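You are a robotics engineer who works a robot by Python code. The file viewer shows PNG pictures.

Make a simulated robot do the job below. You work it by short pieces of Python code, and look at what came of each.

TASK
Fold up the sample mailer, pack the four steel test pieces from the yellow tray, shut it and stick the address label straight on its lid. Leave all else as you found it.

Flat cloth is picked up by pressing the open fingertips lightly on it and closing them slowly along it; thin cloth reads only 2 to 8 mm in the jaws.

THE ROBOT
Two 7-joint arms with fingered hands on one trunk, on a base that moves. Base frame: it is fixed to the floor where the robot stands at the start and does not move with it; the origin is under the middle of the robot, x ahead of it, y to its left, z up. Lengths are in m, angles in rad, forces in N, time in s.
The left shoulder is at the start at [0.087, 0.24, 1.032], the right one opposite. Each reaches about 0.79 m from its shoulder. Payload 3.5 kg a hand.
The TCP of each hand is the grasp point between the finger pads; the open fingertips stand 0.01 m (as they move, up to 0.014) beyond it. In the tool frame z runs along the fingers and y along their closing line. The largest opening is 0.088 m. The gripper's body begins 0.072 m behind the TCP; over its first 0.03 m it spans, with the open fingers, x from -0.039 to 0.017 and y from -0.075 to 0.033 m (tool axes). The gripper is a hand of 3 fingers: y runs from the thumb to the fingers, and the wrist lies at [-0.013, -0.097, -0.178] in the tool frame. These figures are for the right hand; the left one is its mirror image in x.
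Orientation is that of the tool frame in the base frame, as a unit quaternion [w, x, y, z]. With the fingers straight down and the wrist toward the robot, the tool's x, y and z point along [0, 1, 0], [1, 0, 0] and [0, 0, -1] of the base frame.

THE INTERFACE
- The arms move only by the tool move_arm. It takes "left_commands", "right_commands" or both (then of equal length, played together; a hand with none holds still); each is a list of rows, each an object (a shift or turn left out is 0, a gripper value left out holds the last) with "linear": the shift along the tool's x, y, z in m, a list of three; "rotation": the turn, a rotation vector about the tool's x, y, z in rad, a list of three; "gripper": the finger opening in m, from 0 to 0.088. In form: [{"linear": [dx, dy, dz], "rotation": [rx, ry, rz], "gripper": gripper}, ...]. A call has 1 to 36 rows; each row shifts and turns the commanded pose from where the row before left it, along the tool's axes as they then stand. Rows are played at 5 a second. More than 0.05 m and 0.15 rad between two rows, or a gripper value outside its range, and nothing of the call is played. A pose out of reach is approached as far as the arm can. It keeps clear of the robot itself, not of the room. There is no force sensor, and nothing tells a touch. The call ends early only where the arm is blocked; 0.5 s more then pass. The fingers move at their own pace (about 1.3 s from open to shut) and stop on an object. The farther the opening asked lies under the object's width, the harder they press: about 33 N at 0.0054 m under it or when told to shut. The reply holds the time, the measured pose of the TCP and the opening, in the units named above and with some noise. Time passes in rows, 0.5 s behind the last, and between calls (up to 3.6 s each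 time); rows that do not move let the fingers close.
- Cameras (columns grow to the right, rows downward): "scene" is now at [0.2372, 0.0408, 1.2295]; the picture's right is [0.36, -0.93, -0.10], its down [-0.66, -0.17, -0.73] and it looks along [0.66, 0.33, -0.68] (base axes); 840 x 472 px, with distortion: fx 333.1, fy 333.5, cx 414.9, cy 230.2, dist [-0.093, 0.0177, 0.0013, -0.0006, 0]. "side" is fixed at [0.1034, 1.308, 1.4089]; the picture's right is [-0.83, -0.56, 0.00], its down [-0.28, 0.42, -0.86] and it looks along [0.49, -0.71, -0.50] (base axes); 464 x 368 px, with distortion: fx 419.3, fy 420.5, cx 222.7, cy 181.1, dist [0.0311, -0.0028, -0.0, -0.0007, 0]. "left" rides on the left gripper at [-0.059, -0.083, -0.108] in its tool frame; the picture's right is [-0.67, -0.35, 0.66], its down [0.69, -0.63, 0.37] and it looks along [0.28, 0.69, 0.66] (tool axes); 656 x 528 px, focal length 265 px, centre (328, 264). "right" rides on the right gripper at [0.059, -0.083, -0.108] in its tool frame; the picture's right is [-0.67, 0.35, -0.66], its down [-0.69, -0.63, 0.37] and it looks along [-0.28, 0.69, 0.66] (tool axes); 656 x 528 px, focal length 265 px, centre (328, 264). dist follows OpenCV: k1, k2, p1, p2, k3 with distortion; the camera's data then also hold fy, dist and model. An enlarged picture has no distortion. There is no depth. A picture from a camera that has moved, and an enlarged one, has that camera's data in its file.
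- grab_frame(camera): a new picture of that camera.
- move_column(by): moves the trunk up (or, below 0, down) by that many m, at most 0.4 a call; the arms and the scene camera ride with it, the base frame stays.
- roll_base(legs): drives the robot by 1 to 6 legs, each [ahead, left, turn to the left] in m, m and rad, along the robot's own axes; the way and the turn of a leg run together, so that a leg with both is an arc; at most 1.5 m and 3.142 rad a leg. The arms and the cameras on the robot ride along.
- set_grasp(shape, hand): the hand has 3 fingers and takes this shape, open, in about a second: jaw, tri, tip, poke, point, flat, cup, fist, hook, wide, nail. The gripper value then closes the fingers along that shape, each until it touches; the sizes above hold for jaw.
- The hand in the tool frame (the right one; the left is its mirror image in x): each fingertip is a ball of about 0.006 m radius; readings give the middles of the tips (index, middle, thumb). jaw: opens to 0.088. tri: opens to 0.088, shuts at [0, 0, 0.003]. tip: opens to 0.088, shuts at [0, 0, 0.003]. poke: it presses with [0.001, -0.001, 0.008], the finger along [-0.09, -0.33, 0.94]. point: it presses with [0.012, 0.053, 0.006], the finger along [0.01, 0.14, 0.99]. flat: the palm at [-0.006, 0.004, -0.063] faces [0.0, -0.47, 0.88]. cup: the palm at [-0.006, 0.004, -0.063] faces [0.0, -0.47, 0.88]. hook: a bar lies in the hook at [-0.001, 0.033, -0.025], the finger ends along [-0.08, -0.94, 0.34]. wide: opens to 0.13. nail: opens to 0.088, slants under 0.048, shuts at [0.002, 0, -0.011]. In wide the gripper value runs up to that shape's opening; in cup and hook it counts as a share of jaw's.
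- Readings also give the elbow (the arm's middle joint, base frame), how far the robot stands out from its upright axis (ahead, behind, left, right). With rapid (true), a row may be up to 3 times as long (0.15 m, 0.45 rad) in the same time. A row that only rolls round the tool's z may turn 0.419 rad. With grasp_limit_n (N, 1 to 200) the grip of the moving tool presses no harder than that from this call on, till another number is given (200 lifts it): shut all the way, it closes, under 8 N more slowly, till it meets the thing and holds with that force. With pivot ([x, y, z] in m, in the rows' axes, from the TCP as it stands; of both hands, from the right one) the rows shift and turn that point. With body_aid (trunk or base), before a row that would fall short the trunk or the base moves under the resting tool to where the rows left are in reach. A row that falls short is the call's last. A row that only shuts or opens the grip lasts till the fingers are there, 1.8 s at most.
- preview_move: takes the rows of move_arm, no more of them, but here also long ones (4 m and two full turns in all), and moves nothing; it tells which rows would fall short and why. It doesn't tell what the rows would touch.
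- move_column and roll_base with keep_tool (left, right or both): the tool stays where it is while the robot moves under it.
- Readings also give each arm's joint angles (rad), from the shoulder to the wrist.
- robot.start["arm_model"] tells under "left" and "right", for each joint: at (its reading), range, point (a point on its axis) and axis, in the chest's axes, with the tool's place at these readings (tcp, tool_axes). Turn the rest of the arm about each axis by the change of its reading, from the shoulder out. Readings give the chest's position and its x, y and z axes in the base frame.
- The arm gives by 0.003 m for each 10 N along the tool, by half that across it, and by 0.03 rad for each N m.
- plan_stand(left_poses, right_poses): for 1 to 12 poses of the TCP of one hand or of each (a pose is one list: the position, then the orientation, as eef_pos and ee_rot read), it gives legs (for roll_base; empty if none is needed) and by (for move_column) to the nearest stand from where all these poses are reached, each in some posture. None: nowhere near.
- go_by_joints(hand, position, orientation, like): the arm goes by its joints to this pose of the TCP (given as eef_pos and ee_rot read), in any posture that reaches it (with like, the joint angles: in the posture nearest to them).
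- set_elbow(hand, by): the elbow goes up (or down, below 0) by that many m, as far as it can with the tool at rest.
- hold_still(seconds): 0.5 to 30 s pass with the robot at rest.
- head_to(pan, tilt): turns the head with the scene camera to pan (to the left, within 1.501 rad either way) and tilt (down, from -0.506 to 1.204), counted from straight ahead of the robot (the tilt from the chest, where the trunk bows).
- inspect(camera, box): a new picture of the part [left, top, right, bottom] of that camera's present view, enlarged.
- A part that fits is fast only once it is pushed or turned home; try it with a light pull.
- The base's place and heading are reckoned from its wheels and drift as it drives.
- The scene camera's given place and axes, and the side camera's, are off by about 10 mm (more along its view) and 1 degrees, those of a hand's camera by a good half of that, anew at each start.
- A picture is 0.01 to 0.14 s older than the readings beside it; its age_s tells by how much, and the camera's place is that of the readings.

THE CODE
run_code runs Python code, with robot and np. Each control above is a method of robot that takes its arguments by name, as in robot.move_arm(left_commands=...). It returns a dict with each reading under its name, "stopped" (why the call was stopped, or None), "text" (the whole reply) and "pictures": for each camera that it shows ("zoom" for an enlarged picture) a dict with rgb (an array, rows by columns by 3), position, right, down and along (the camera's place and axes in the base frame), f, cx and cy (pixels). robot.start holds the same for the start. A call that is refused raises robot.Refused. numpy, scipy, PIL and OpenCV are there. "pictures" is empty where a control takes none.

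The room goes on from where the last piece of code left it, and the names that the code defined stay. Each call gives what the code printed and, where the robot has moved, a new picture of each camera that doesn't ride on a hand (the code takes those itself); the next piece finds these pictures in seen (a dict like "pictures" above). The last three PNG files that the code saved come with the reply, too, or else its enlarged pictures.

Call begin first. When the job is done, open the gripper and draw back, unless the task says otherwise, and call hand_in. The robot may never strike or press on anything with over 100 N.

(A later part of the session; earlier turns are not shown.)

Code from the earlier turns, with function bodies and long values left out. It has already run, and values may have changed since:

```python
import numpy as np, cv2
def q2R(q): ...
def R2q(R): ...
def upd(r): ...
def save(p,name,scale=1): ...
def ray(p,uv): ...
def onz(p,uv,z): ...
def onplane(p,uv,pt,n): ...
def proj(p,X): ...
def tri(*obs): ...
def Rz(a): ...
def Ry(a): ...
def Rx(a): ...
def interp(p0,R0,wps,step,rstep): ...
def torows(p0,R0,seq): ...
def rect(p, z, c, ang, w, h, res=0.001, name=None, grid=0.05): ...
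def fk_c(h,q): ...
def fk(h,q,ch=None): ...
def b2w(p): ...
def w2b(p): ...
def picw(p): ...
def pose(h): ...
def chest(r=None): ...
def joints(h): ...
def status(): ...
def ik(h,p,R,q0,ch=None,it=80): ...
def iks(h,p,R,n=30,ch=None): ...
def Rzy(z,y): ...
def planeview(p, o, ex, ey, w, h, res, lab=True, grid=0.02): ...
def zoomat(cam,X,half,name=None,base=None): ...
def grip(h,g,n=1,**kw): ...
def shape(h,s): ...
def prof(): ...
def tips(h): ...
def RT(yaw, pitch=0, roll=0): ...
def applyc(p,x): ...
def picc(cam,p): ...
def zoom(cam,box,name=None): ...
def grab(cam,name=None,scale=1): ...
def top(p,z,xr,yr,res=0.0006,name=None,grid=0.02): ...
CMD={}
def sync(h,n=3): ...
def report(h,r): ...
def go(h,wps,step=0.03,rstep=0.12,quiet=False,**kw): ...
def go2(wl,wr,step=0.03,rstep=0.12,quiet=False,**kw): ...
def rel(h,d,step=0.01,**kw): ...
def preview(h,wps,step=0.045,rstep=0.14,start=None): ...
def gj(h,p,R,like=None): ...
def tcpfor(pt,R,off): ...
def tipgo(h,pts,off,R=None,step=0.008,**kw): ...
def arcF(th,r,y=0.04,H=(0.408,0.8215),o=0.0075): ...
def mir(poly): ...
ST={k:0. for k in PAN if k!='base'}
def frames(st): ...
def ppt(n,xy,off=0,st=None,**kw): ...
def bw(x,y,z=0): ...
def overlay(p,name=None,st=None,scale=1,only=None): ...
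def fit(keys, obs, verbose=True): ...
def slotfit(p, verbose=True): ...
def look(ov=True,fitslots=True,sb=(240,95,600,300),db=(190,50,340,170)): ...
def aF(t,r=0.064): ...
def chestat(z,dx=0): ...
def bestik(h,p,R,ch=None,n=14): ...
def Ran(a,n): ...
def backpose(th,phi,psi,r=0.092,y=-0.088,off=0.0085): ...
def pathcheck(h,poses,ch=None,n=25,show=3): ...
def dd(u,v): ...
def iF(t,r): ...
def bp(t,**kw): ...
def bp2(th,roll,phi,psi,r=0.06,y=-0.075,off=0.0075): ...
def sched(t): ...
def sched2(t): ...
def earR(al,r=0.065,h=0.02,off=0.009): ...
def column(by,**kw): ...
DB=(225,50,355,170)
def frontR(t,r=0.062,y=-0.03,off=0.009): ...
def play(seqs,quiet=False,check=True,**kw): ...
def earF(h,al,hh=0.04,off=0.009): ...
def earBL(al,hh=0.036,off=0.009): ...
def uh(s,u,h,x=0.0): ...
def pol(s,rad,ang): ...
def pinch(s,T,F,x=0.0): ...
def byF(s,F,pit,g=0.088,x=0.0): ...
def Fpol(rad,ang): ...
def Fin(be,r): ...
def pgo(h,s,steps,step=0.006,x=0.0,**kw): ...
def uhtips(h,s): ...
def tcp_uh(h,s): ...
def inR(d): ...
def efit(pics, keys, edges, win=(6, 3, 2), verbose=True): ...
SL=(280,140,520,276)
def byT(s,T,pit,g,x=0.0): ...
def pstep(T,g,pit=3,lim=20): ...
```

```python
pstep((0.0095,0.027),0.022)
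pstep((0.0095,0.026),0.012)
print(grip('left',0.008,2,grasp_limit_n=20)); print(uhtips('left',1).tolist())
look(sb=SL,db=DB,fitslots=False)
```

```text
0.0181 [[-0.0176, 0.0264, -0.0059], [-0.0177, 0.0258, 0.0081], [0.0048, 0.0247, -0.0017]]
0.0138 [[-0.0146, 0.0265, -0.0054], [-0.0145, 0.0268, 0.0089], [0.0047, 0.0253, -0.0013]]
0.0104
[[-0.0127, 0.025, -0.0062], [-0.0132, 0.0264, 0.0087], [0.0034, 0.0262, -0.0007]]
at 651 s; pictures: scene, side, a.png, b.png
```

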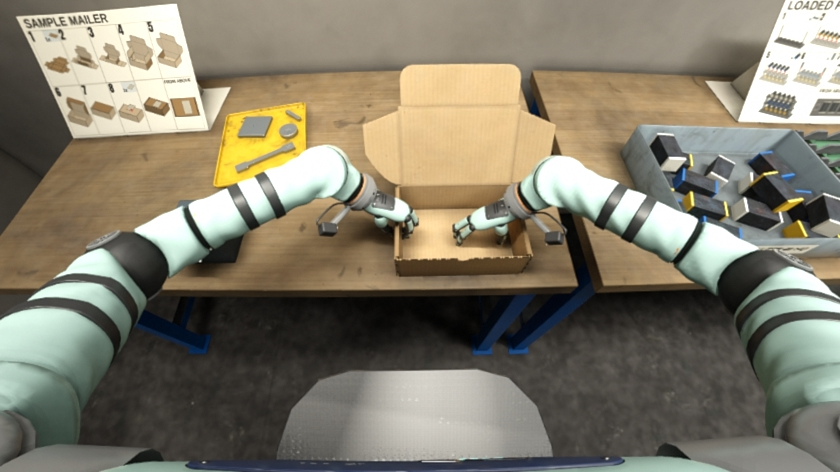

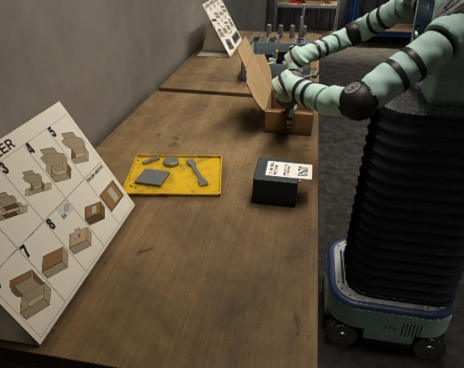

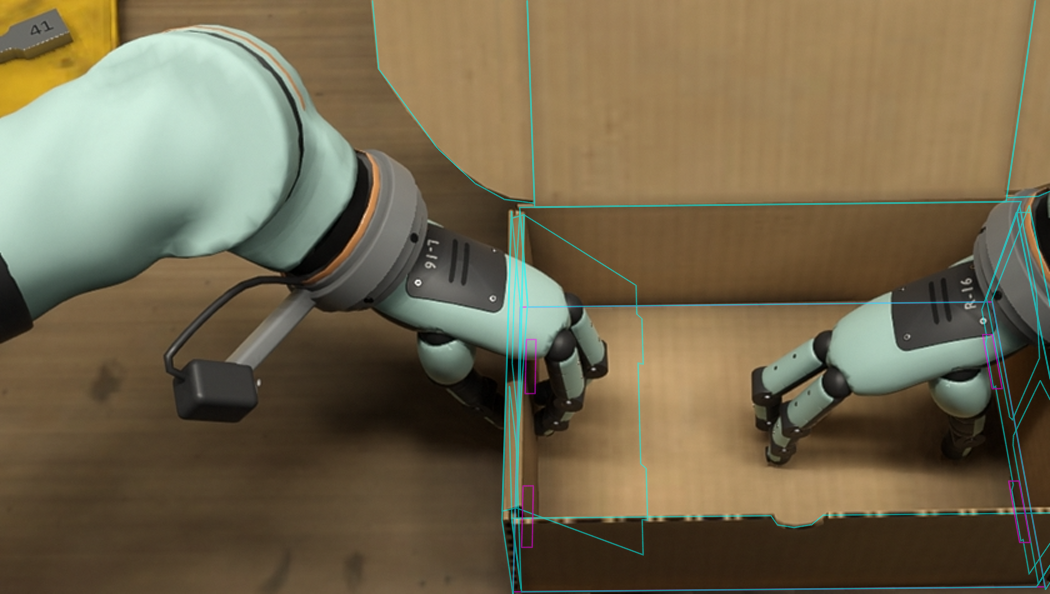

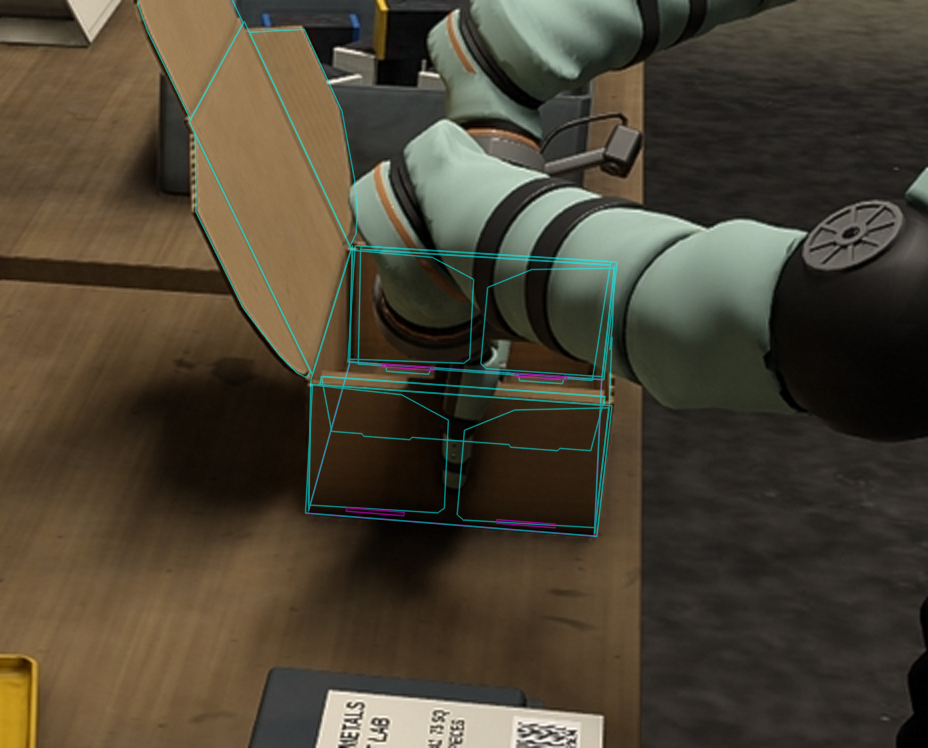

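```python
print(grip('left',0.05,3,grasp_limit_n=200)); print(uhtips('left',1).tolist())
ST.update(srL=90,siL=90)
look(ov=False,sb=SL,db=DB,fitslots=False)
```

```text
0.0507
[[-0.0345, 0.0262, -0.0061], [-0.0352, 0.0265, 0.0086], [0.0281, 0.0219, -0.0007]]
at 653 s; pictures: scene, side, a.png, b.png
```

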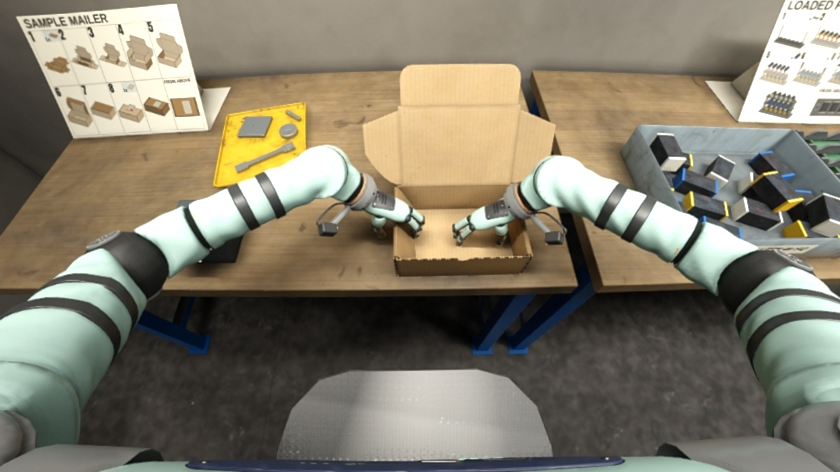

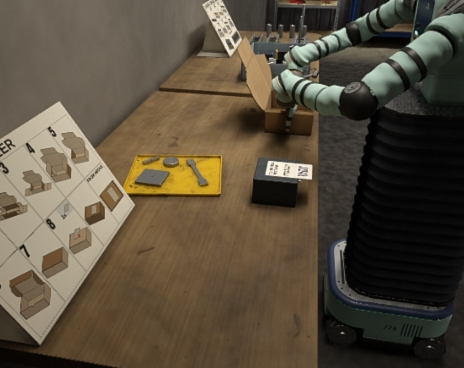

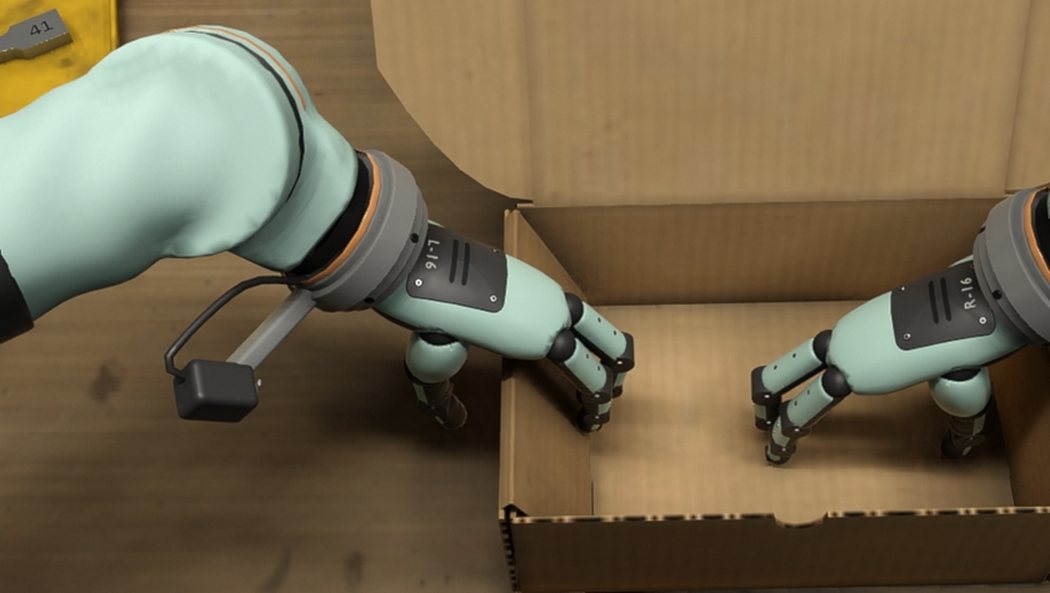

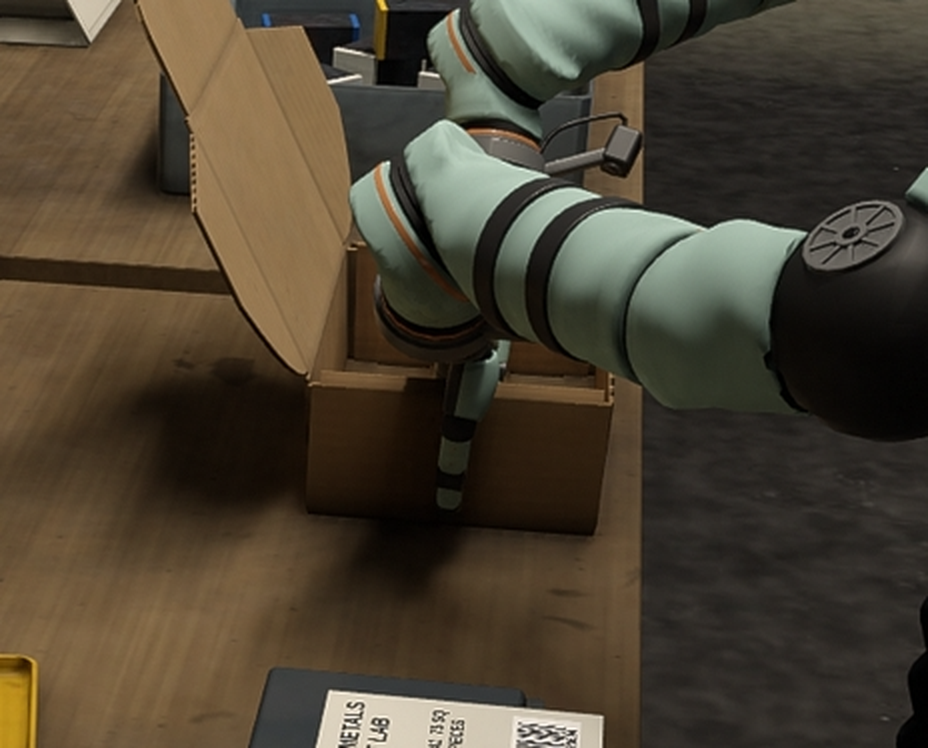

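```python
pstep((0.016,0.021),0.036,lim=200)
pstep((0.012,0.021),0.020,lim=200)
pstep((0.012,0.021),0.012,lim=200)
print(grip('left',0.0,2)); print(uhtips('left',1).tolist())
print(grip('left',0.0,2)); print(uhtips('left',1).tolist())
look(ov=True,sb=(350,165,470,265),db=DB,fitslots=False)
```

```text
0.0369 [[-0.033, 0.0225, -0.0054], [-0.0355, 0.0226, 0.0091], [0.0101, 0.0217, 0.0]]
0.0239 [[-0.0139, 0.0207, -0.0058], [-0.016, 0.0217, 0.0086], [0.0029, 0.0222, -0.0014]]
0.0128 [[-0.0125, 0.0221, -0.0054], [-0.0134, 0.0229, 0.0059], [0.0038, 0.0235, -0.0027]]
0.0101
[[-0.0117, 0.0217, -0.0073], [-0.0124, 0.0226, 0.0055], [0.0037, 0.023, -0.0024]]
0.0099
[[-0.0118, 0.021, -0.0065], [-0.012, 0.0218, 0.0054], [0.0036, 0.0223, -0.0017]]
at 658 s; pictures: scene, side, a.png, b.png
```

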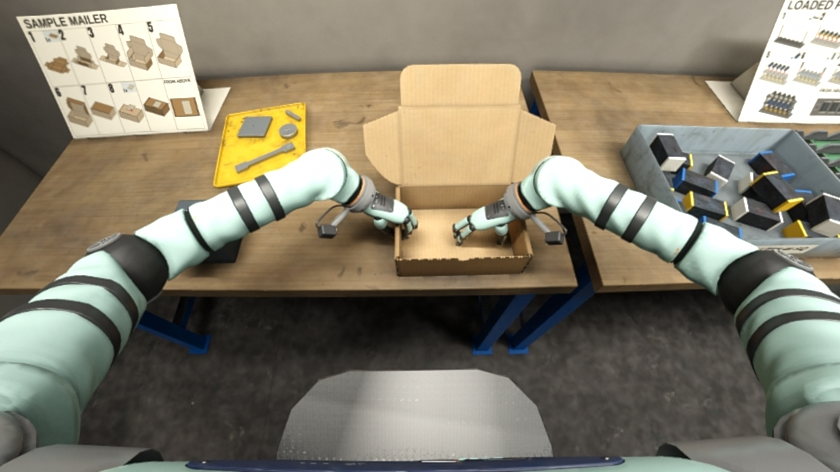

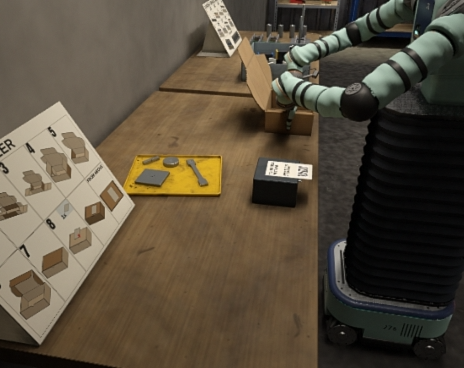

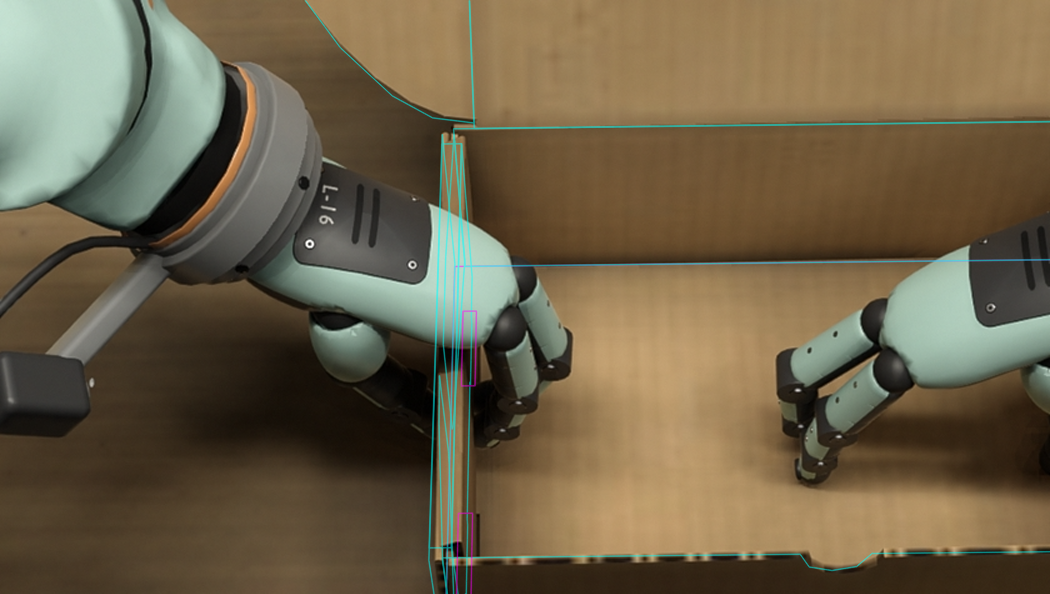

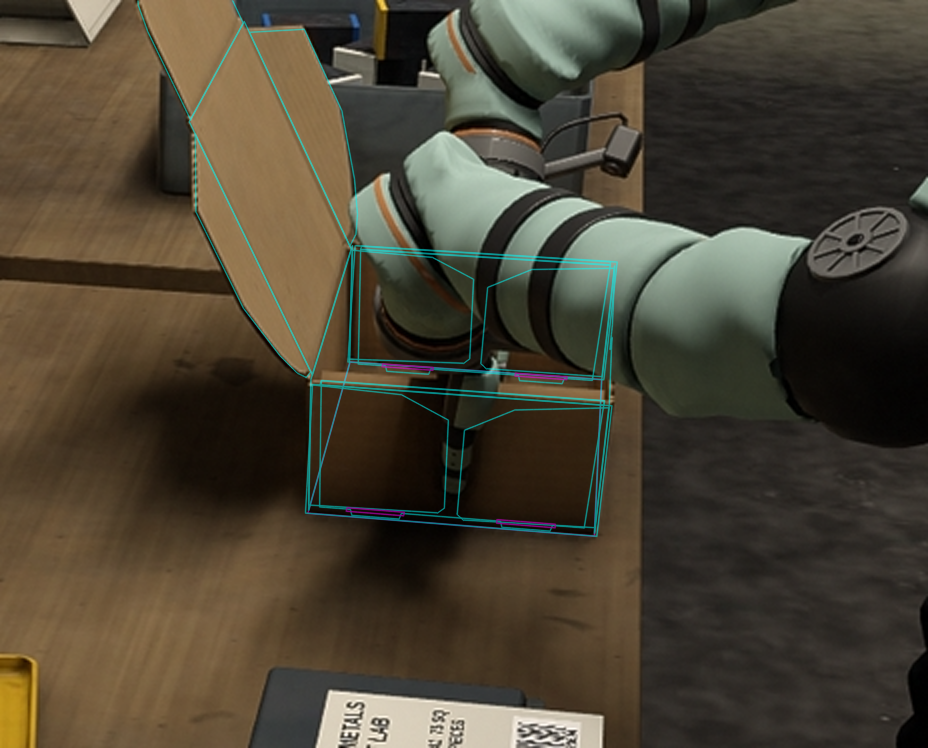

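```python
a=zoom('scene',(385,215,425,275)); save(a,'a.png',1.3)
p=grab('right','b.png',1.5)
p=grab('left','c.png',1.5)
```

```text
at 658 s; pictures: a.png, b.png, c.png
```

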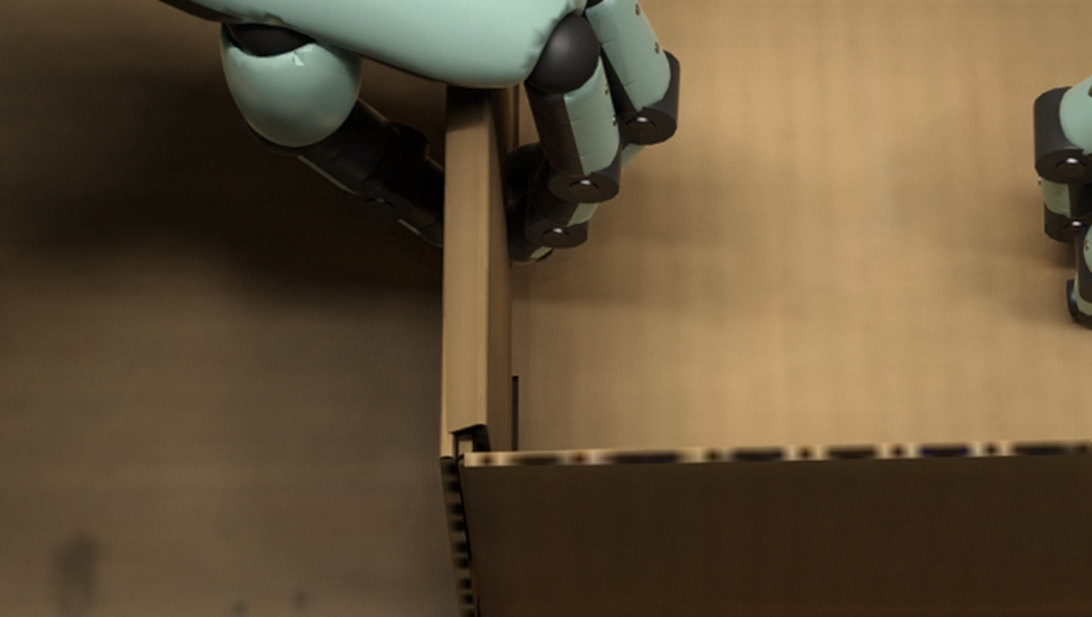

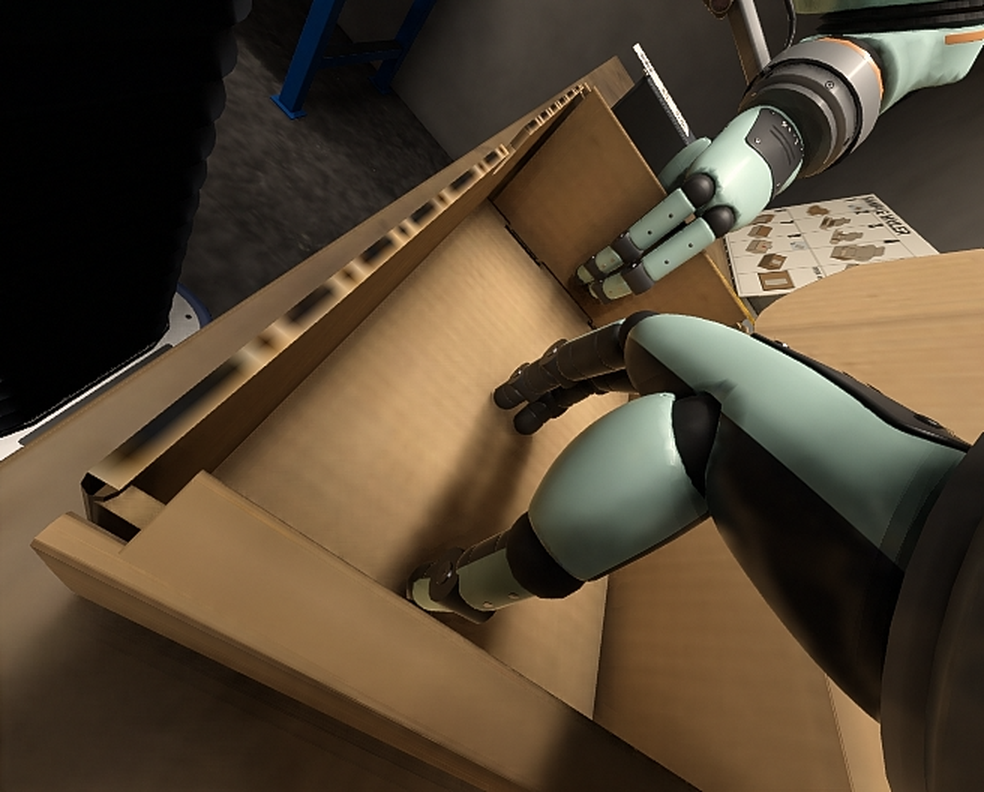

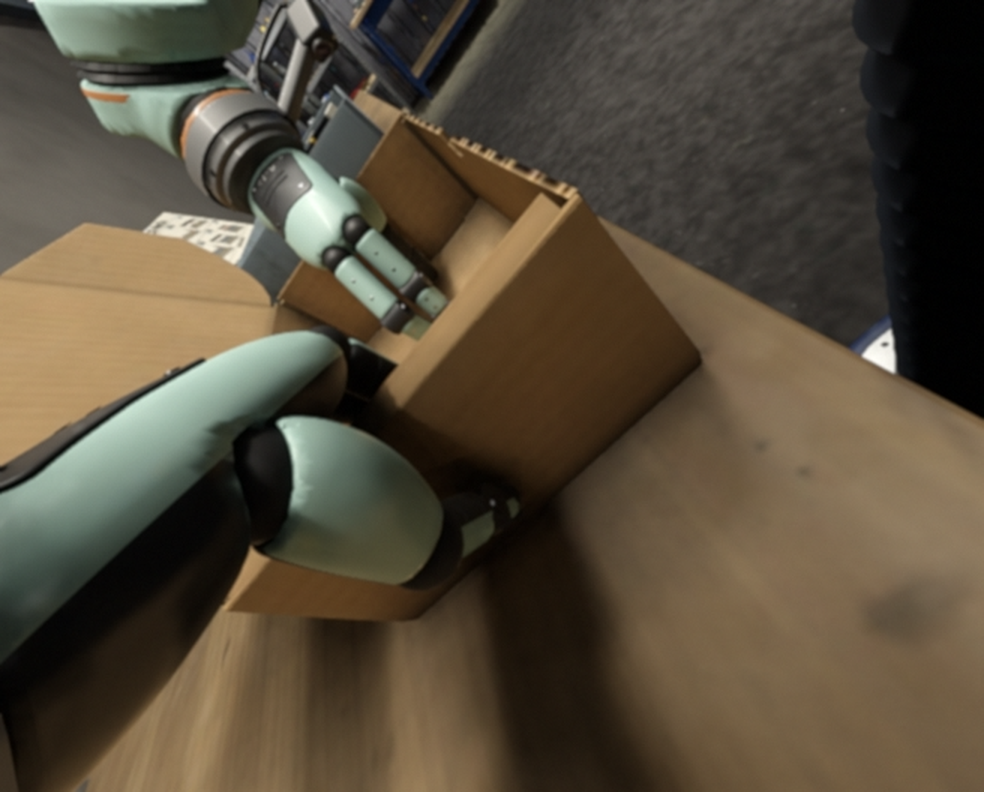

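```python
a=zoom('right',(310,115,420,225)); save(a,'a.png',1.3)
b=zoom('scene',(490,205,550,275)); save(b,'b.png',1.3)
c=zoom('side',(255,95,320,140)); save(c,'c.png',2)
```

```text
at 658 s; pictures: a.png, b.png, c.png
```

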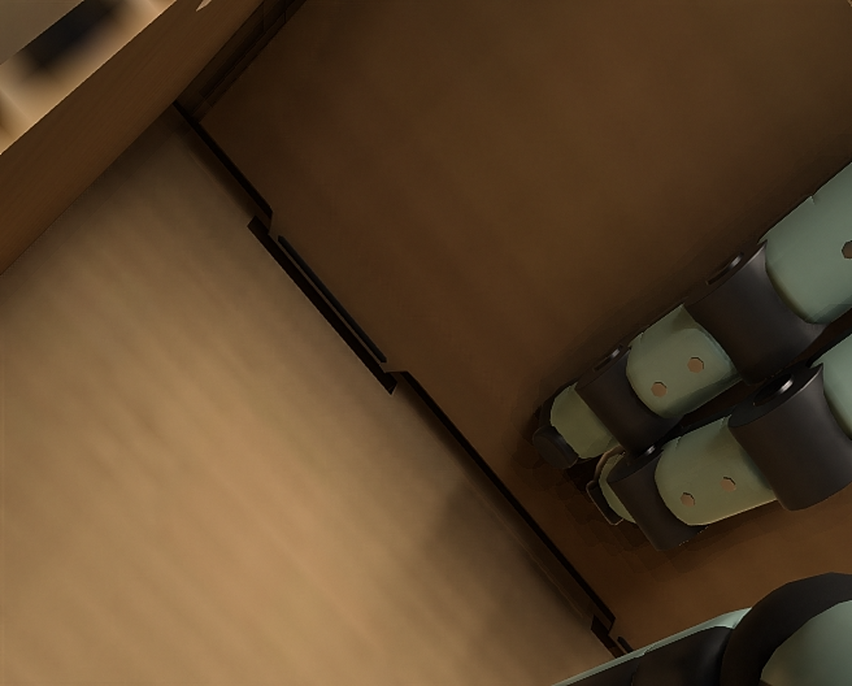

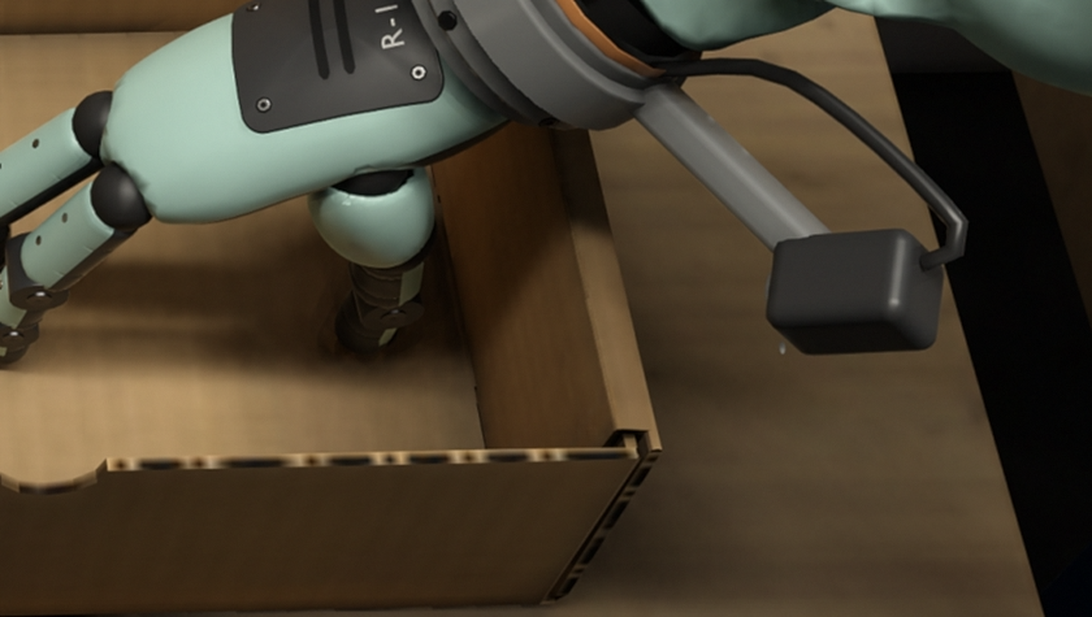

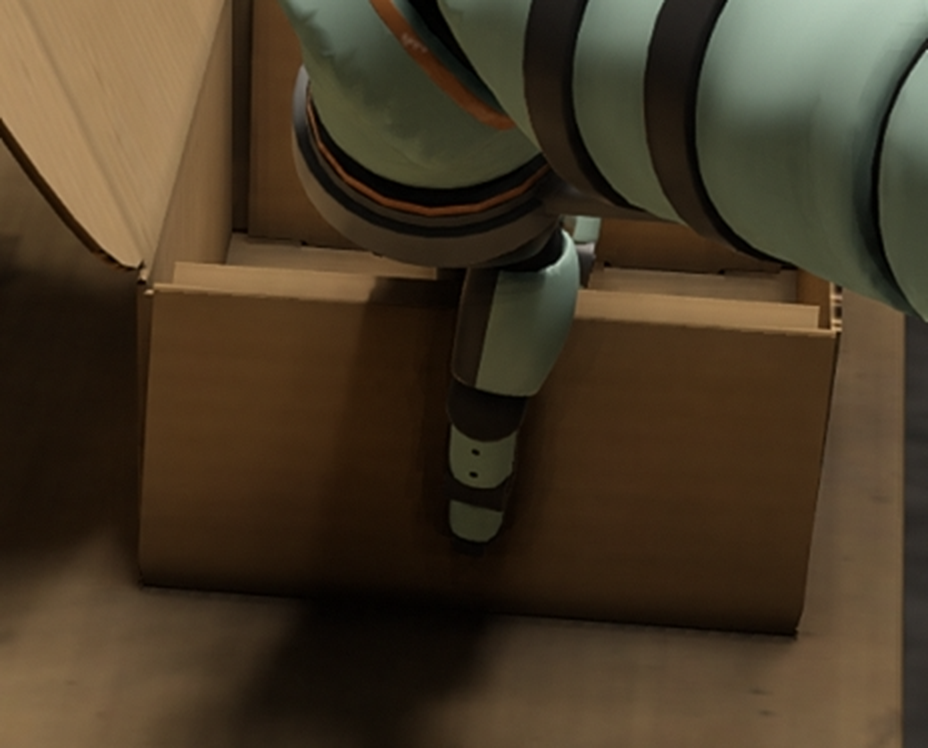

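```python
p,R=CMD['left']
T=np.array([0.012,0.019]); 
p2,R2=byT(1,(0.011,0.019),-4,0.012)
go('left',[(p2,R2)],step=0.002,rstep=0.03)
print(uhtips('left',1).tolist())
a=zoom('right',(310,115,420,225)); save(a,'a.png',1.3)
b=zoom('scene',(385,215,425,275)); save(b,'b.png',1.3)
c=zoom('side',(255,95,320,140)); save(c,'c.png',2)
```

```text
left at [0.4377 0.0312 0.8455] err [-1.6 -1.6  2.3] rot 0.7 g 0.0095 t 659.3
[[-0.013, 0.0193, -0.0067], [-0.013, 0.0207, 0.0063], [0.0022, 0.0224, -0.0019]]
at 659 s; pictures: scene, side, a.png, b.png, c.png
```

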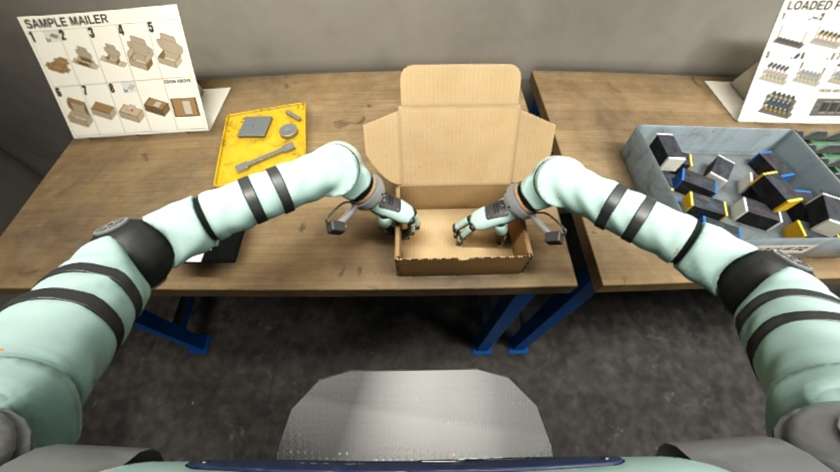

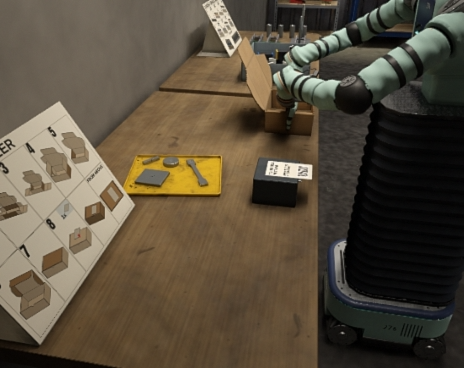

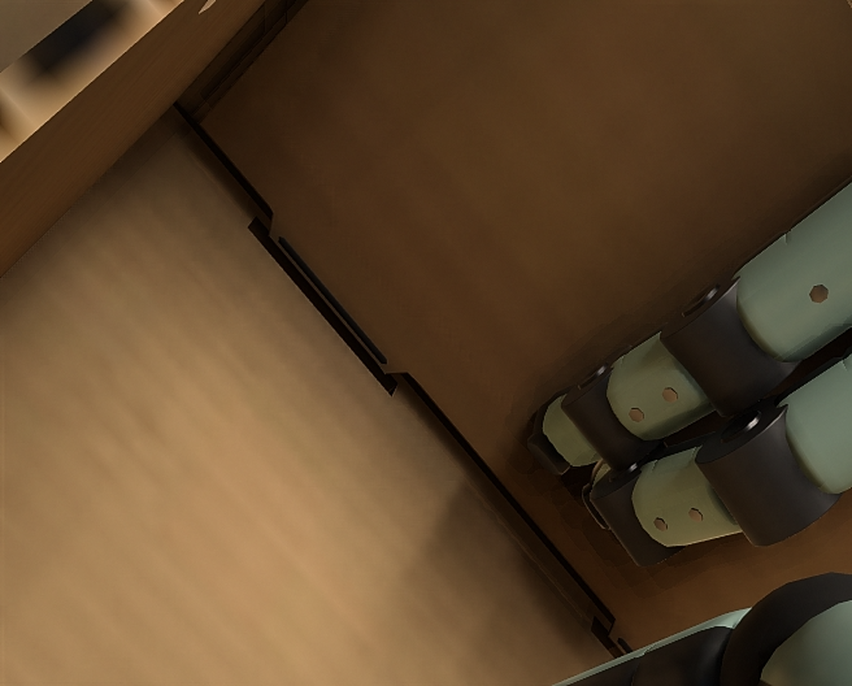

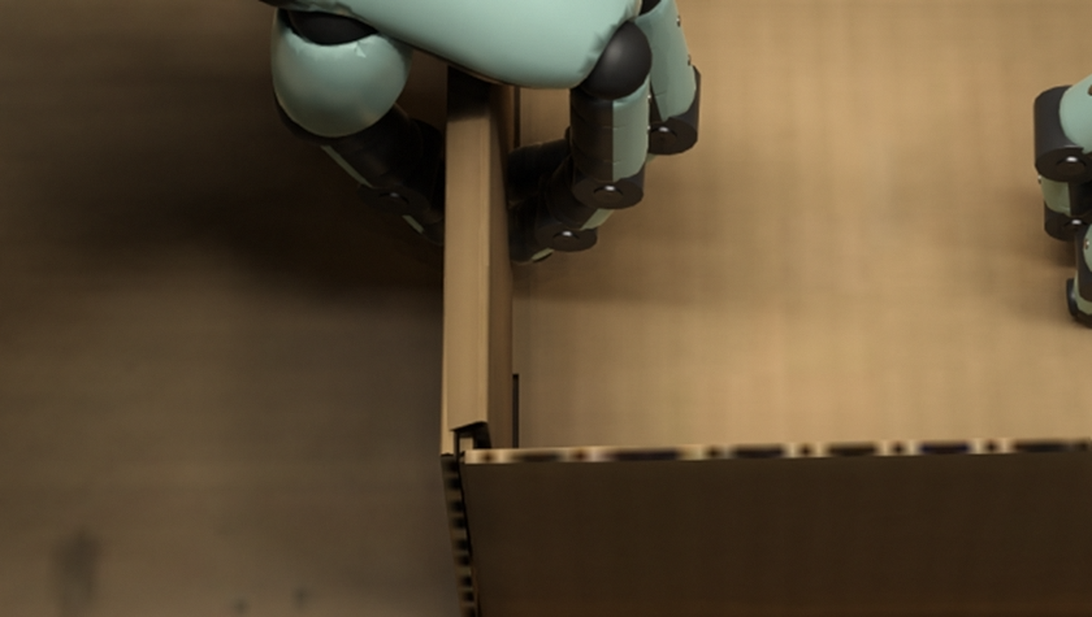

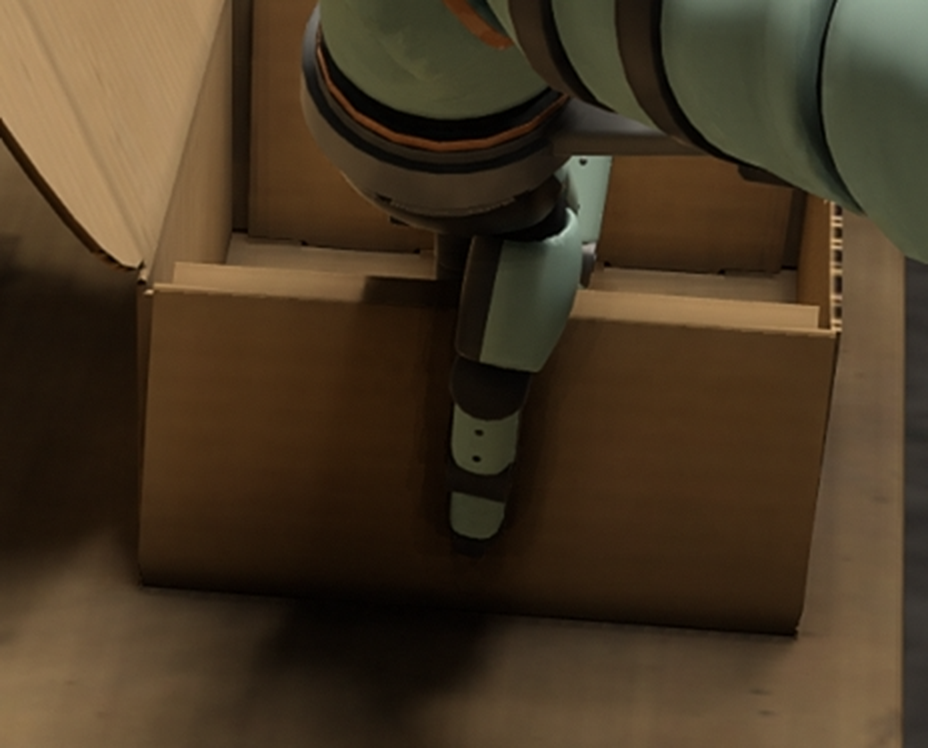

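```python
p2,R2=byT(1,(0.0085,0.0225),-4,0.012)
go('left',[(p2,R2)],step=0.002,rstep=0.03)
print(grip('left',0.026,2)); print(uhtips('left',1).tolist())
a=zoom('right',(310,115,420,225)); save(a,'a.png',1.3)
b=zoom('scene',(385,215,425,275)); save(b,'b.png',1.3)
c=zoom('side',(255,95,320,140)); save(c,'c.png',2)
```

```text
left at [0.4391 0.0305 0.8459] err [-0.2  0.2 -0.8] rot 0.5 g 0.0088 t 660.1
0.0274
[[-0.0234, 0.0181, -0.005], [-0.0231, 0.0174, 0.0085], [0.0162, 0.0214, -0.0001]]
at 662 s; pictures: scene, side, a.png, b.png, c.png
```

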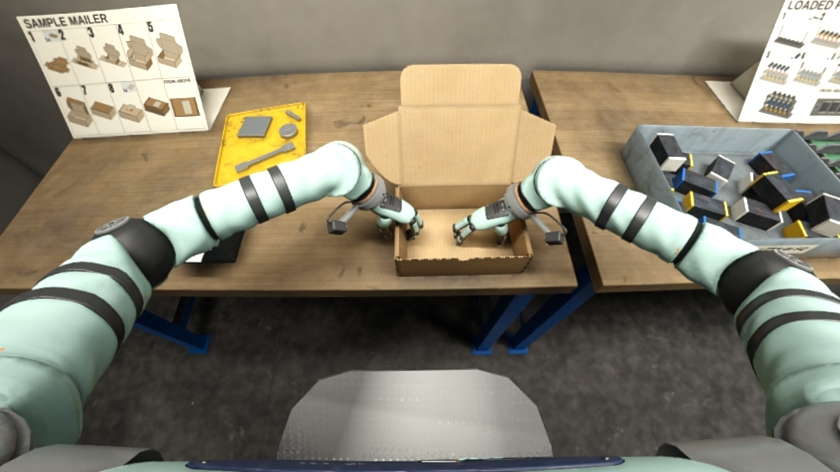

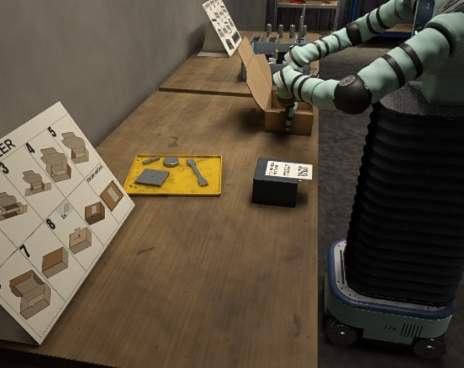

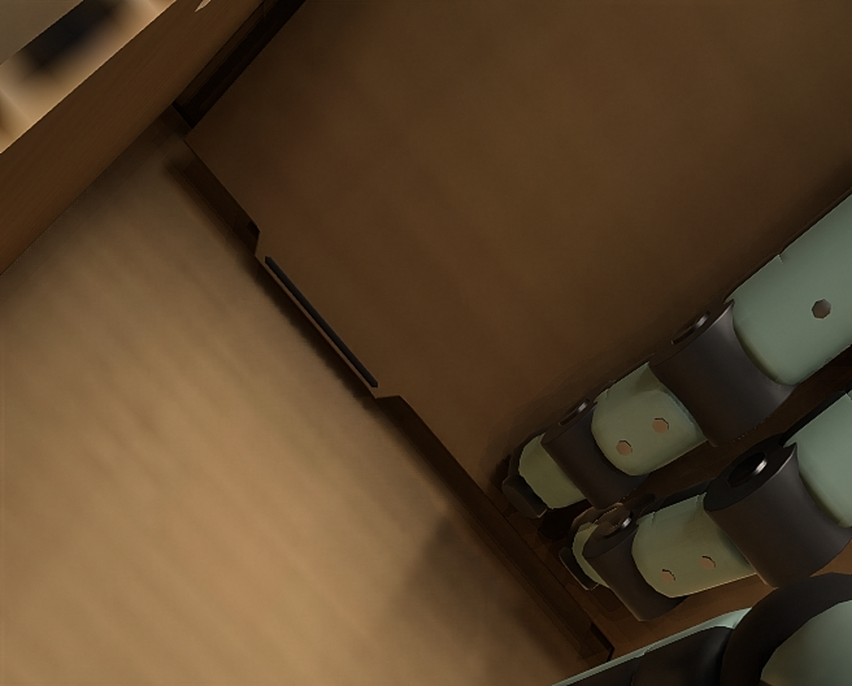

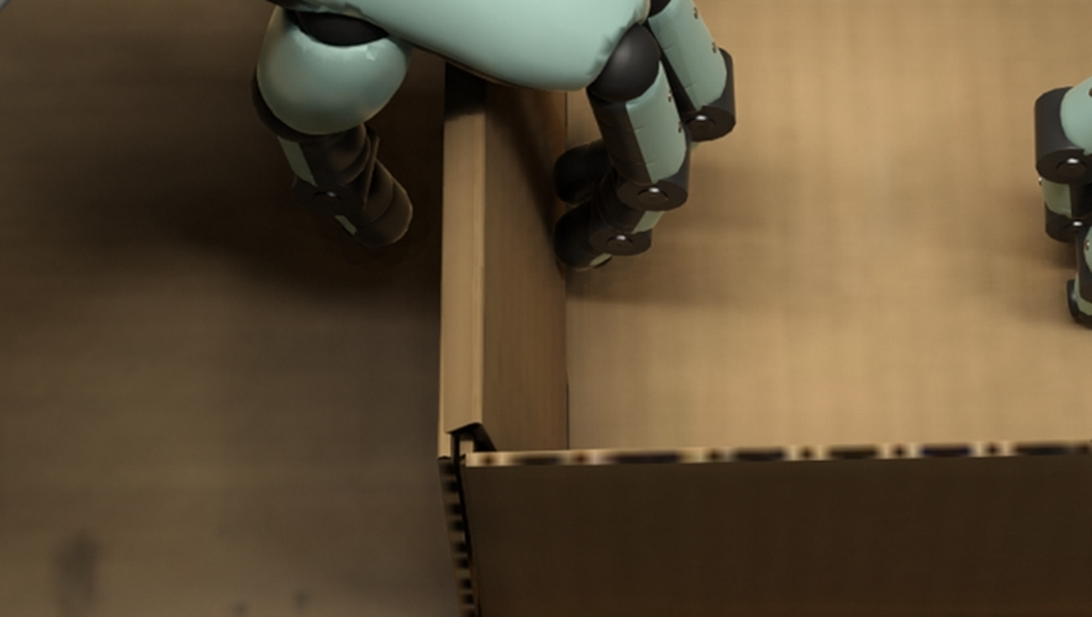

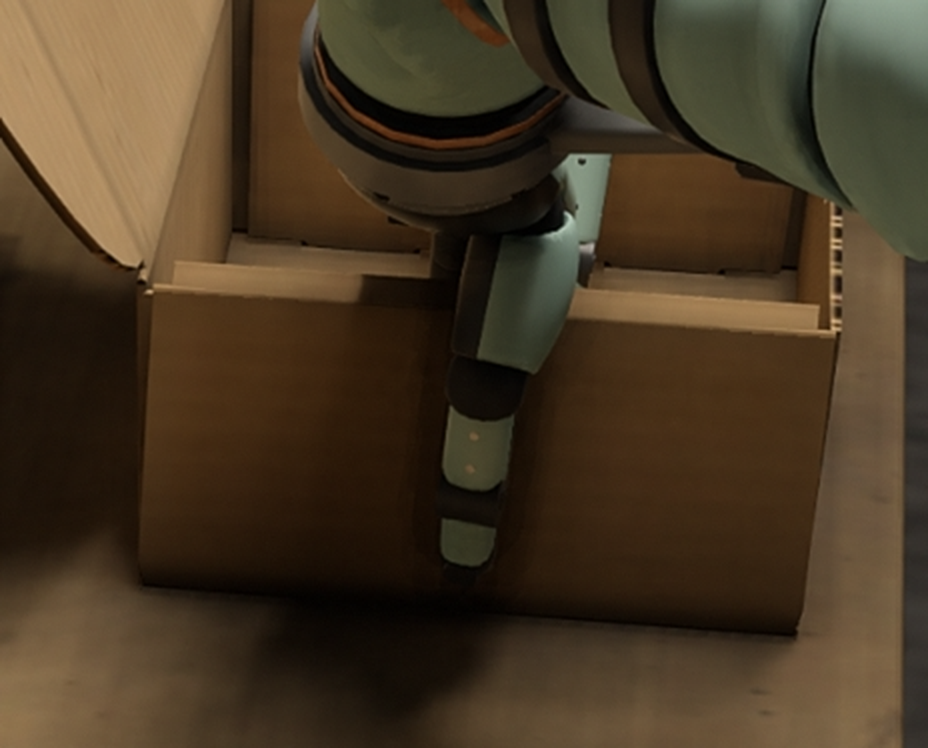

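```python
p2,R2=byT(1,(0.0085,0.018),0,0.012)
go('left',[(p2,R2)],step=0.002,rstep=0.03)
print(grip('left',0.010,2,grasp_limit_n=12)); print(uhtips('left',1).tolist())
for k in range(3):
    rel('left',[0,0,-0.002],step=0.002); print(uhtips('left',1).tolist())
a=zoom('right',(310,115,420,225)); save(a,'a.png',1.3)
b=zoom('scene',(385,215,425,275)); save(b,'b.png',1.3)
c=zoom('right',(380,60,520,200)); save(c,'c.png',1.3)
```

```text
left at [0.4386 0.03   0.8427] err [-0.7 -0.5 -0.3] rot 0.3 g 0.0257 t 662.9
0.0149
[[-0.0132, 0.0163, -0.0064], [-0.0127, 0.0162, 0.0085], [0.0048, 0.0179, -0.0025]]
left at [0.4377 0.0314 0.8413] err [-1.6  0.9  0.3] rot 0.5 g 0.0125 t 665.3
[[-0.0124, 0.0156, -0.0061], [-0.0118, 0.0154, 0.0076], [0.0046, 0.0175, -0.0028]]
left at [0.4395 0.0303 0.8409] err [ 0.2 -0.1  1.9] rot 0.5 g 0.0117 t 665.7
[[-0.0147, 0.0158, -0.0042], [-0.0142, 0.015, 0.0093], [0.0036, 0.0171, -0.0009]]
left at [0.4391 0.0302 0.8397] err [-0.2 -0.3  2.7] rot 0.5 g 0.0113 t 666.3
[[-0.0136, 0.0145, -0.0059], [-0.0137, 0.0129, 0.0082], [0.0034, 0.0159, -0.0013]]
at 666 s; pictures: scene, side, a.png, b.png, c.png
```

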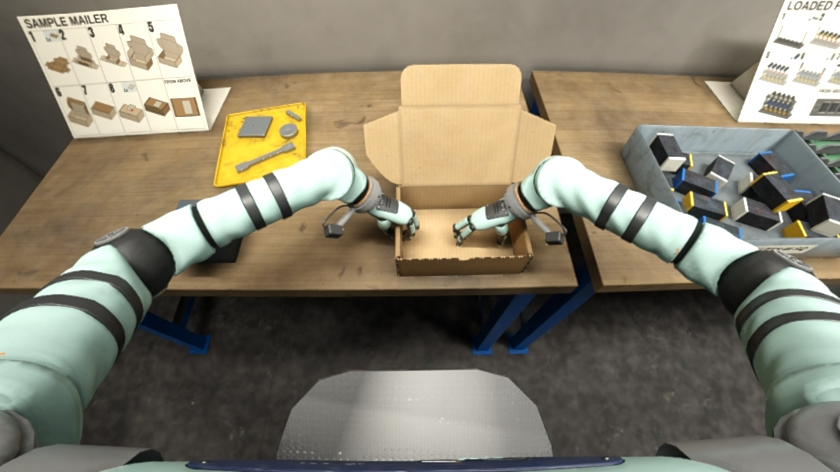

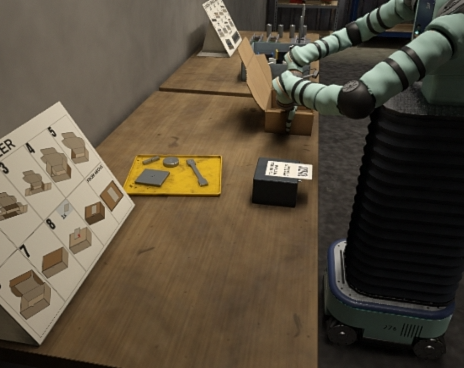

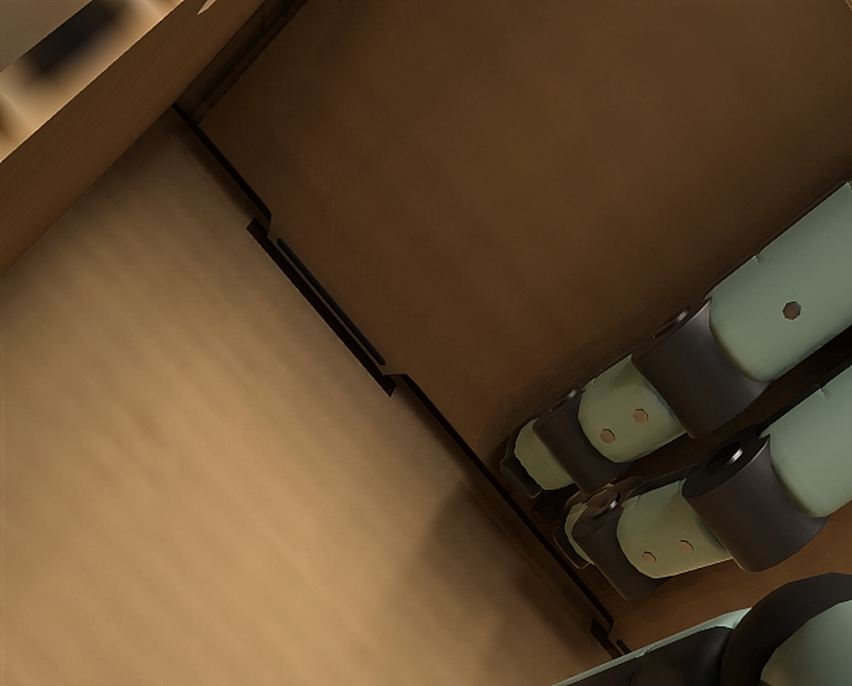

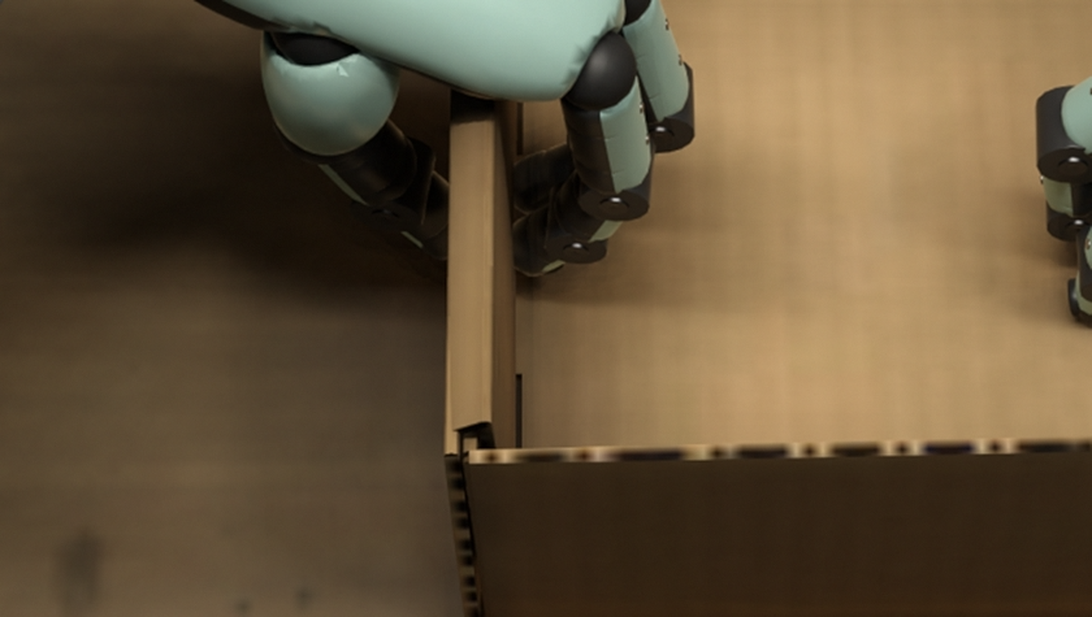

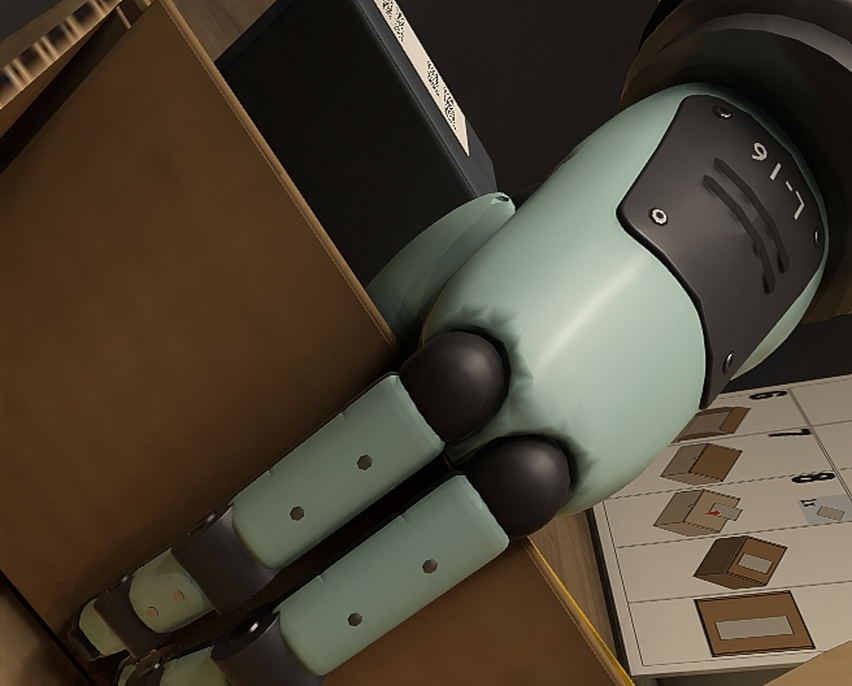

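```python
print(grip('left',0.017,2,grasp_limit_n=12)); print(uhtips('left',1).tolist())
rel('left',[0,0.002,0],step=0.002); print(uhtips('left',1).tolist())
for k in range(2):
    rel('left',[0,0,-0.002],step=0.002); print(uhtips('left',1).tolist())
a=zoom('right',(310,115,420,225)); save(a,'a.png',1.3)
b=zoom('scene',(385,215,425,275)); save(b,'b.png',1.3)
c=zoom('left',(150,150,400,400)); save(c,'c.png',1.3)
```

```text
0.0166
[[-0.0149, 0.0112, -0.0058], [-0.0147, 0.01, 0.0084], [0.0081, 0.0122, -0.002]]
left at [0.4382 0.0315 0.8371] err [-1.1 -1.   0.1] rot 0.3 g 0.0184 t 667.9
[[-0.016, 0.0126, -0.0072], [-0.0162, 0.0105, 0.0086], [0.0079, 0.0128, -0.0026]]
left at [0.439  0.0313 0.8343] err [-0.3 -1.1 -0.7] rot 0.3 g 0.0183 t 668.6
[[-0.0154, 0.0099, -0.0066], [-0.0163, 0.0087, 0.0088], [0.0078, 0.01, -0.0018]]
left at [0.4396 0.03   0.8326] err [ 0.3 -2.5 -0.4] rot 0.3 g 0.0169 t 669.3
[[-0.0171, 0.0077, -0.0051], [-0.0164, 0.0062, 0.0082], [0.0064, 0.0083, -0.0011]]
at 669 s; pictures: scene, side, a.png, b.png, c.png
```

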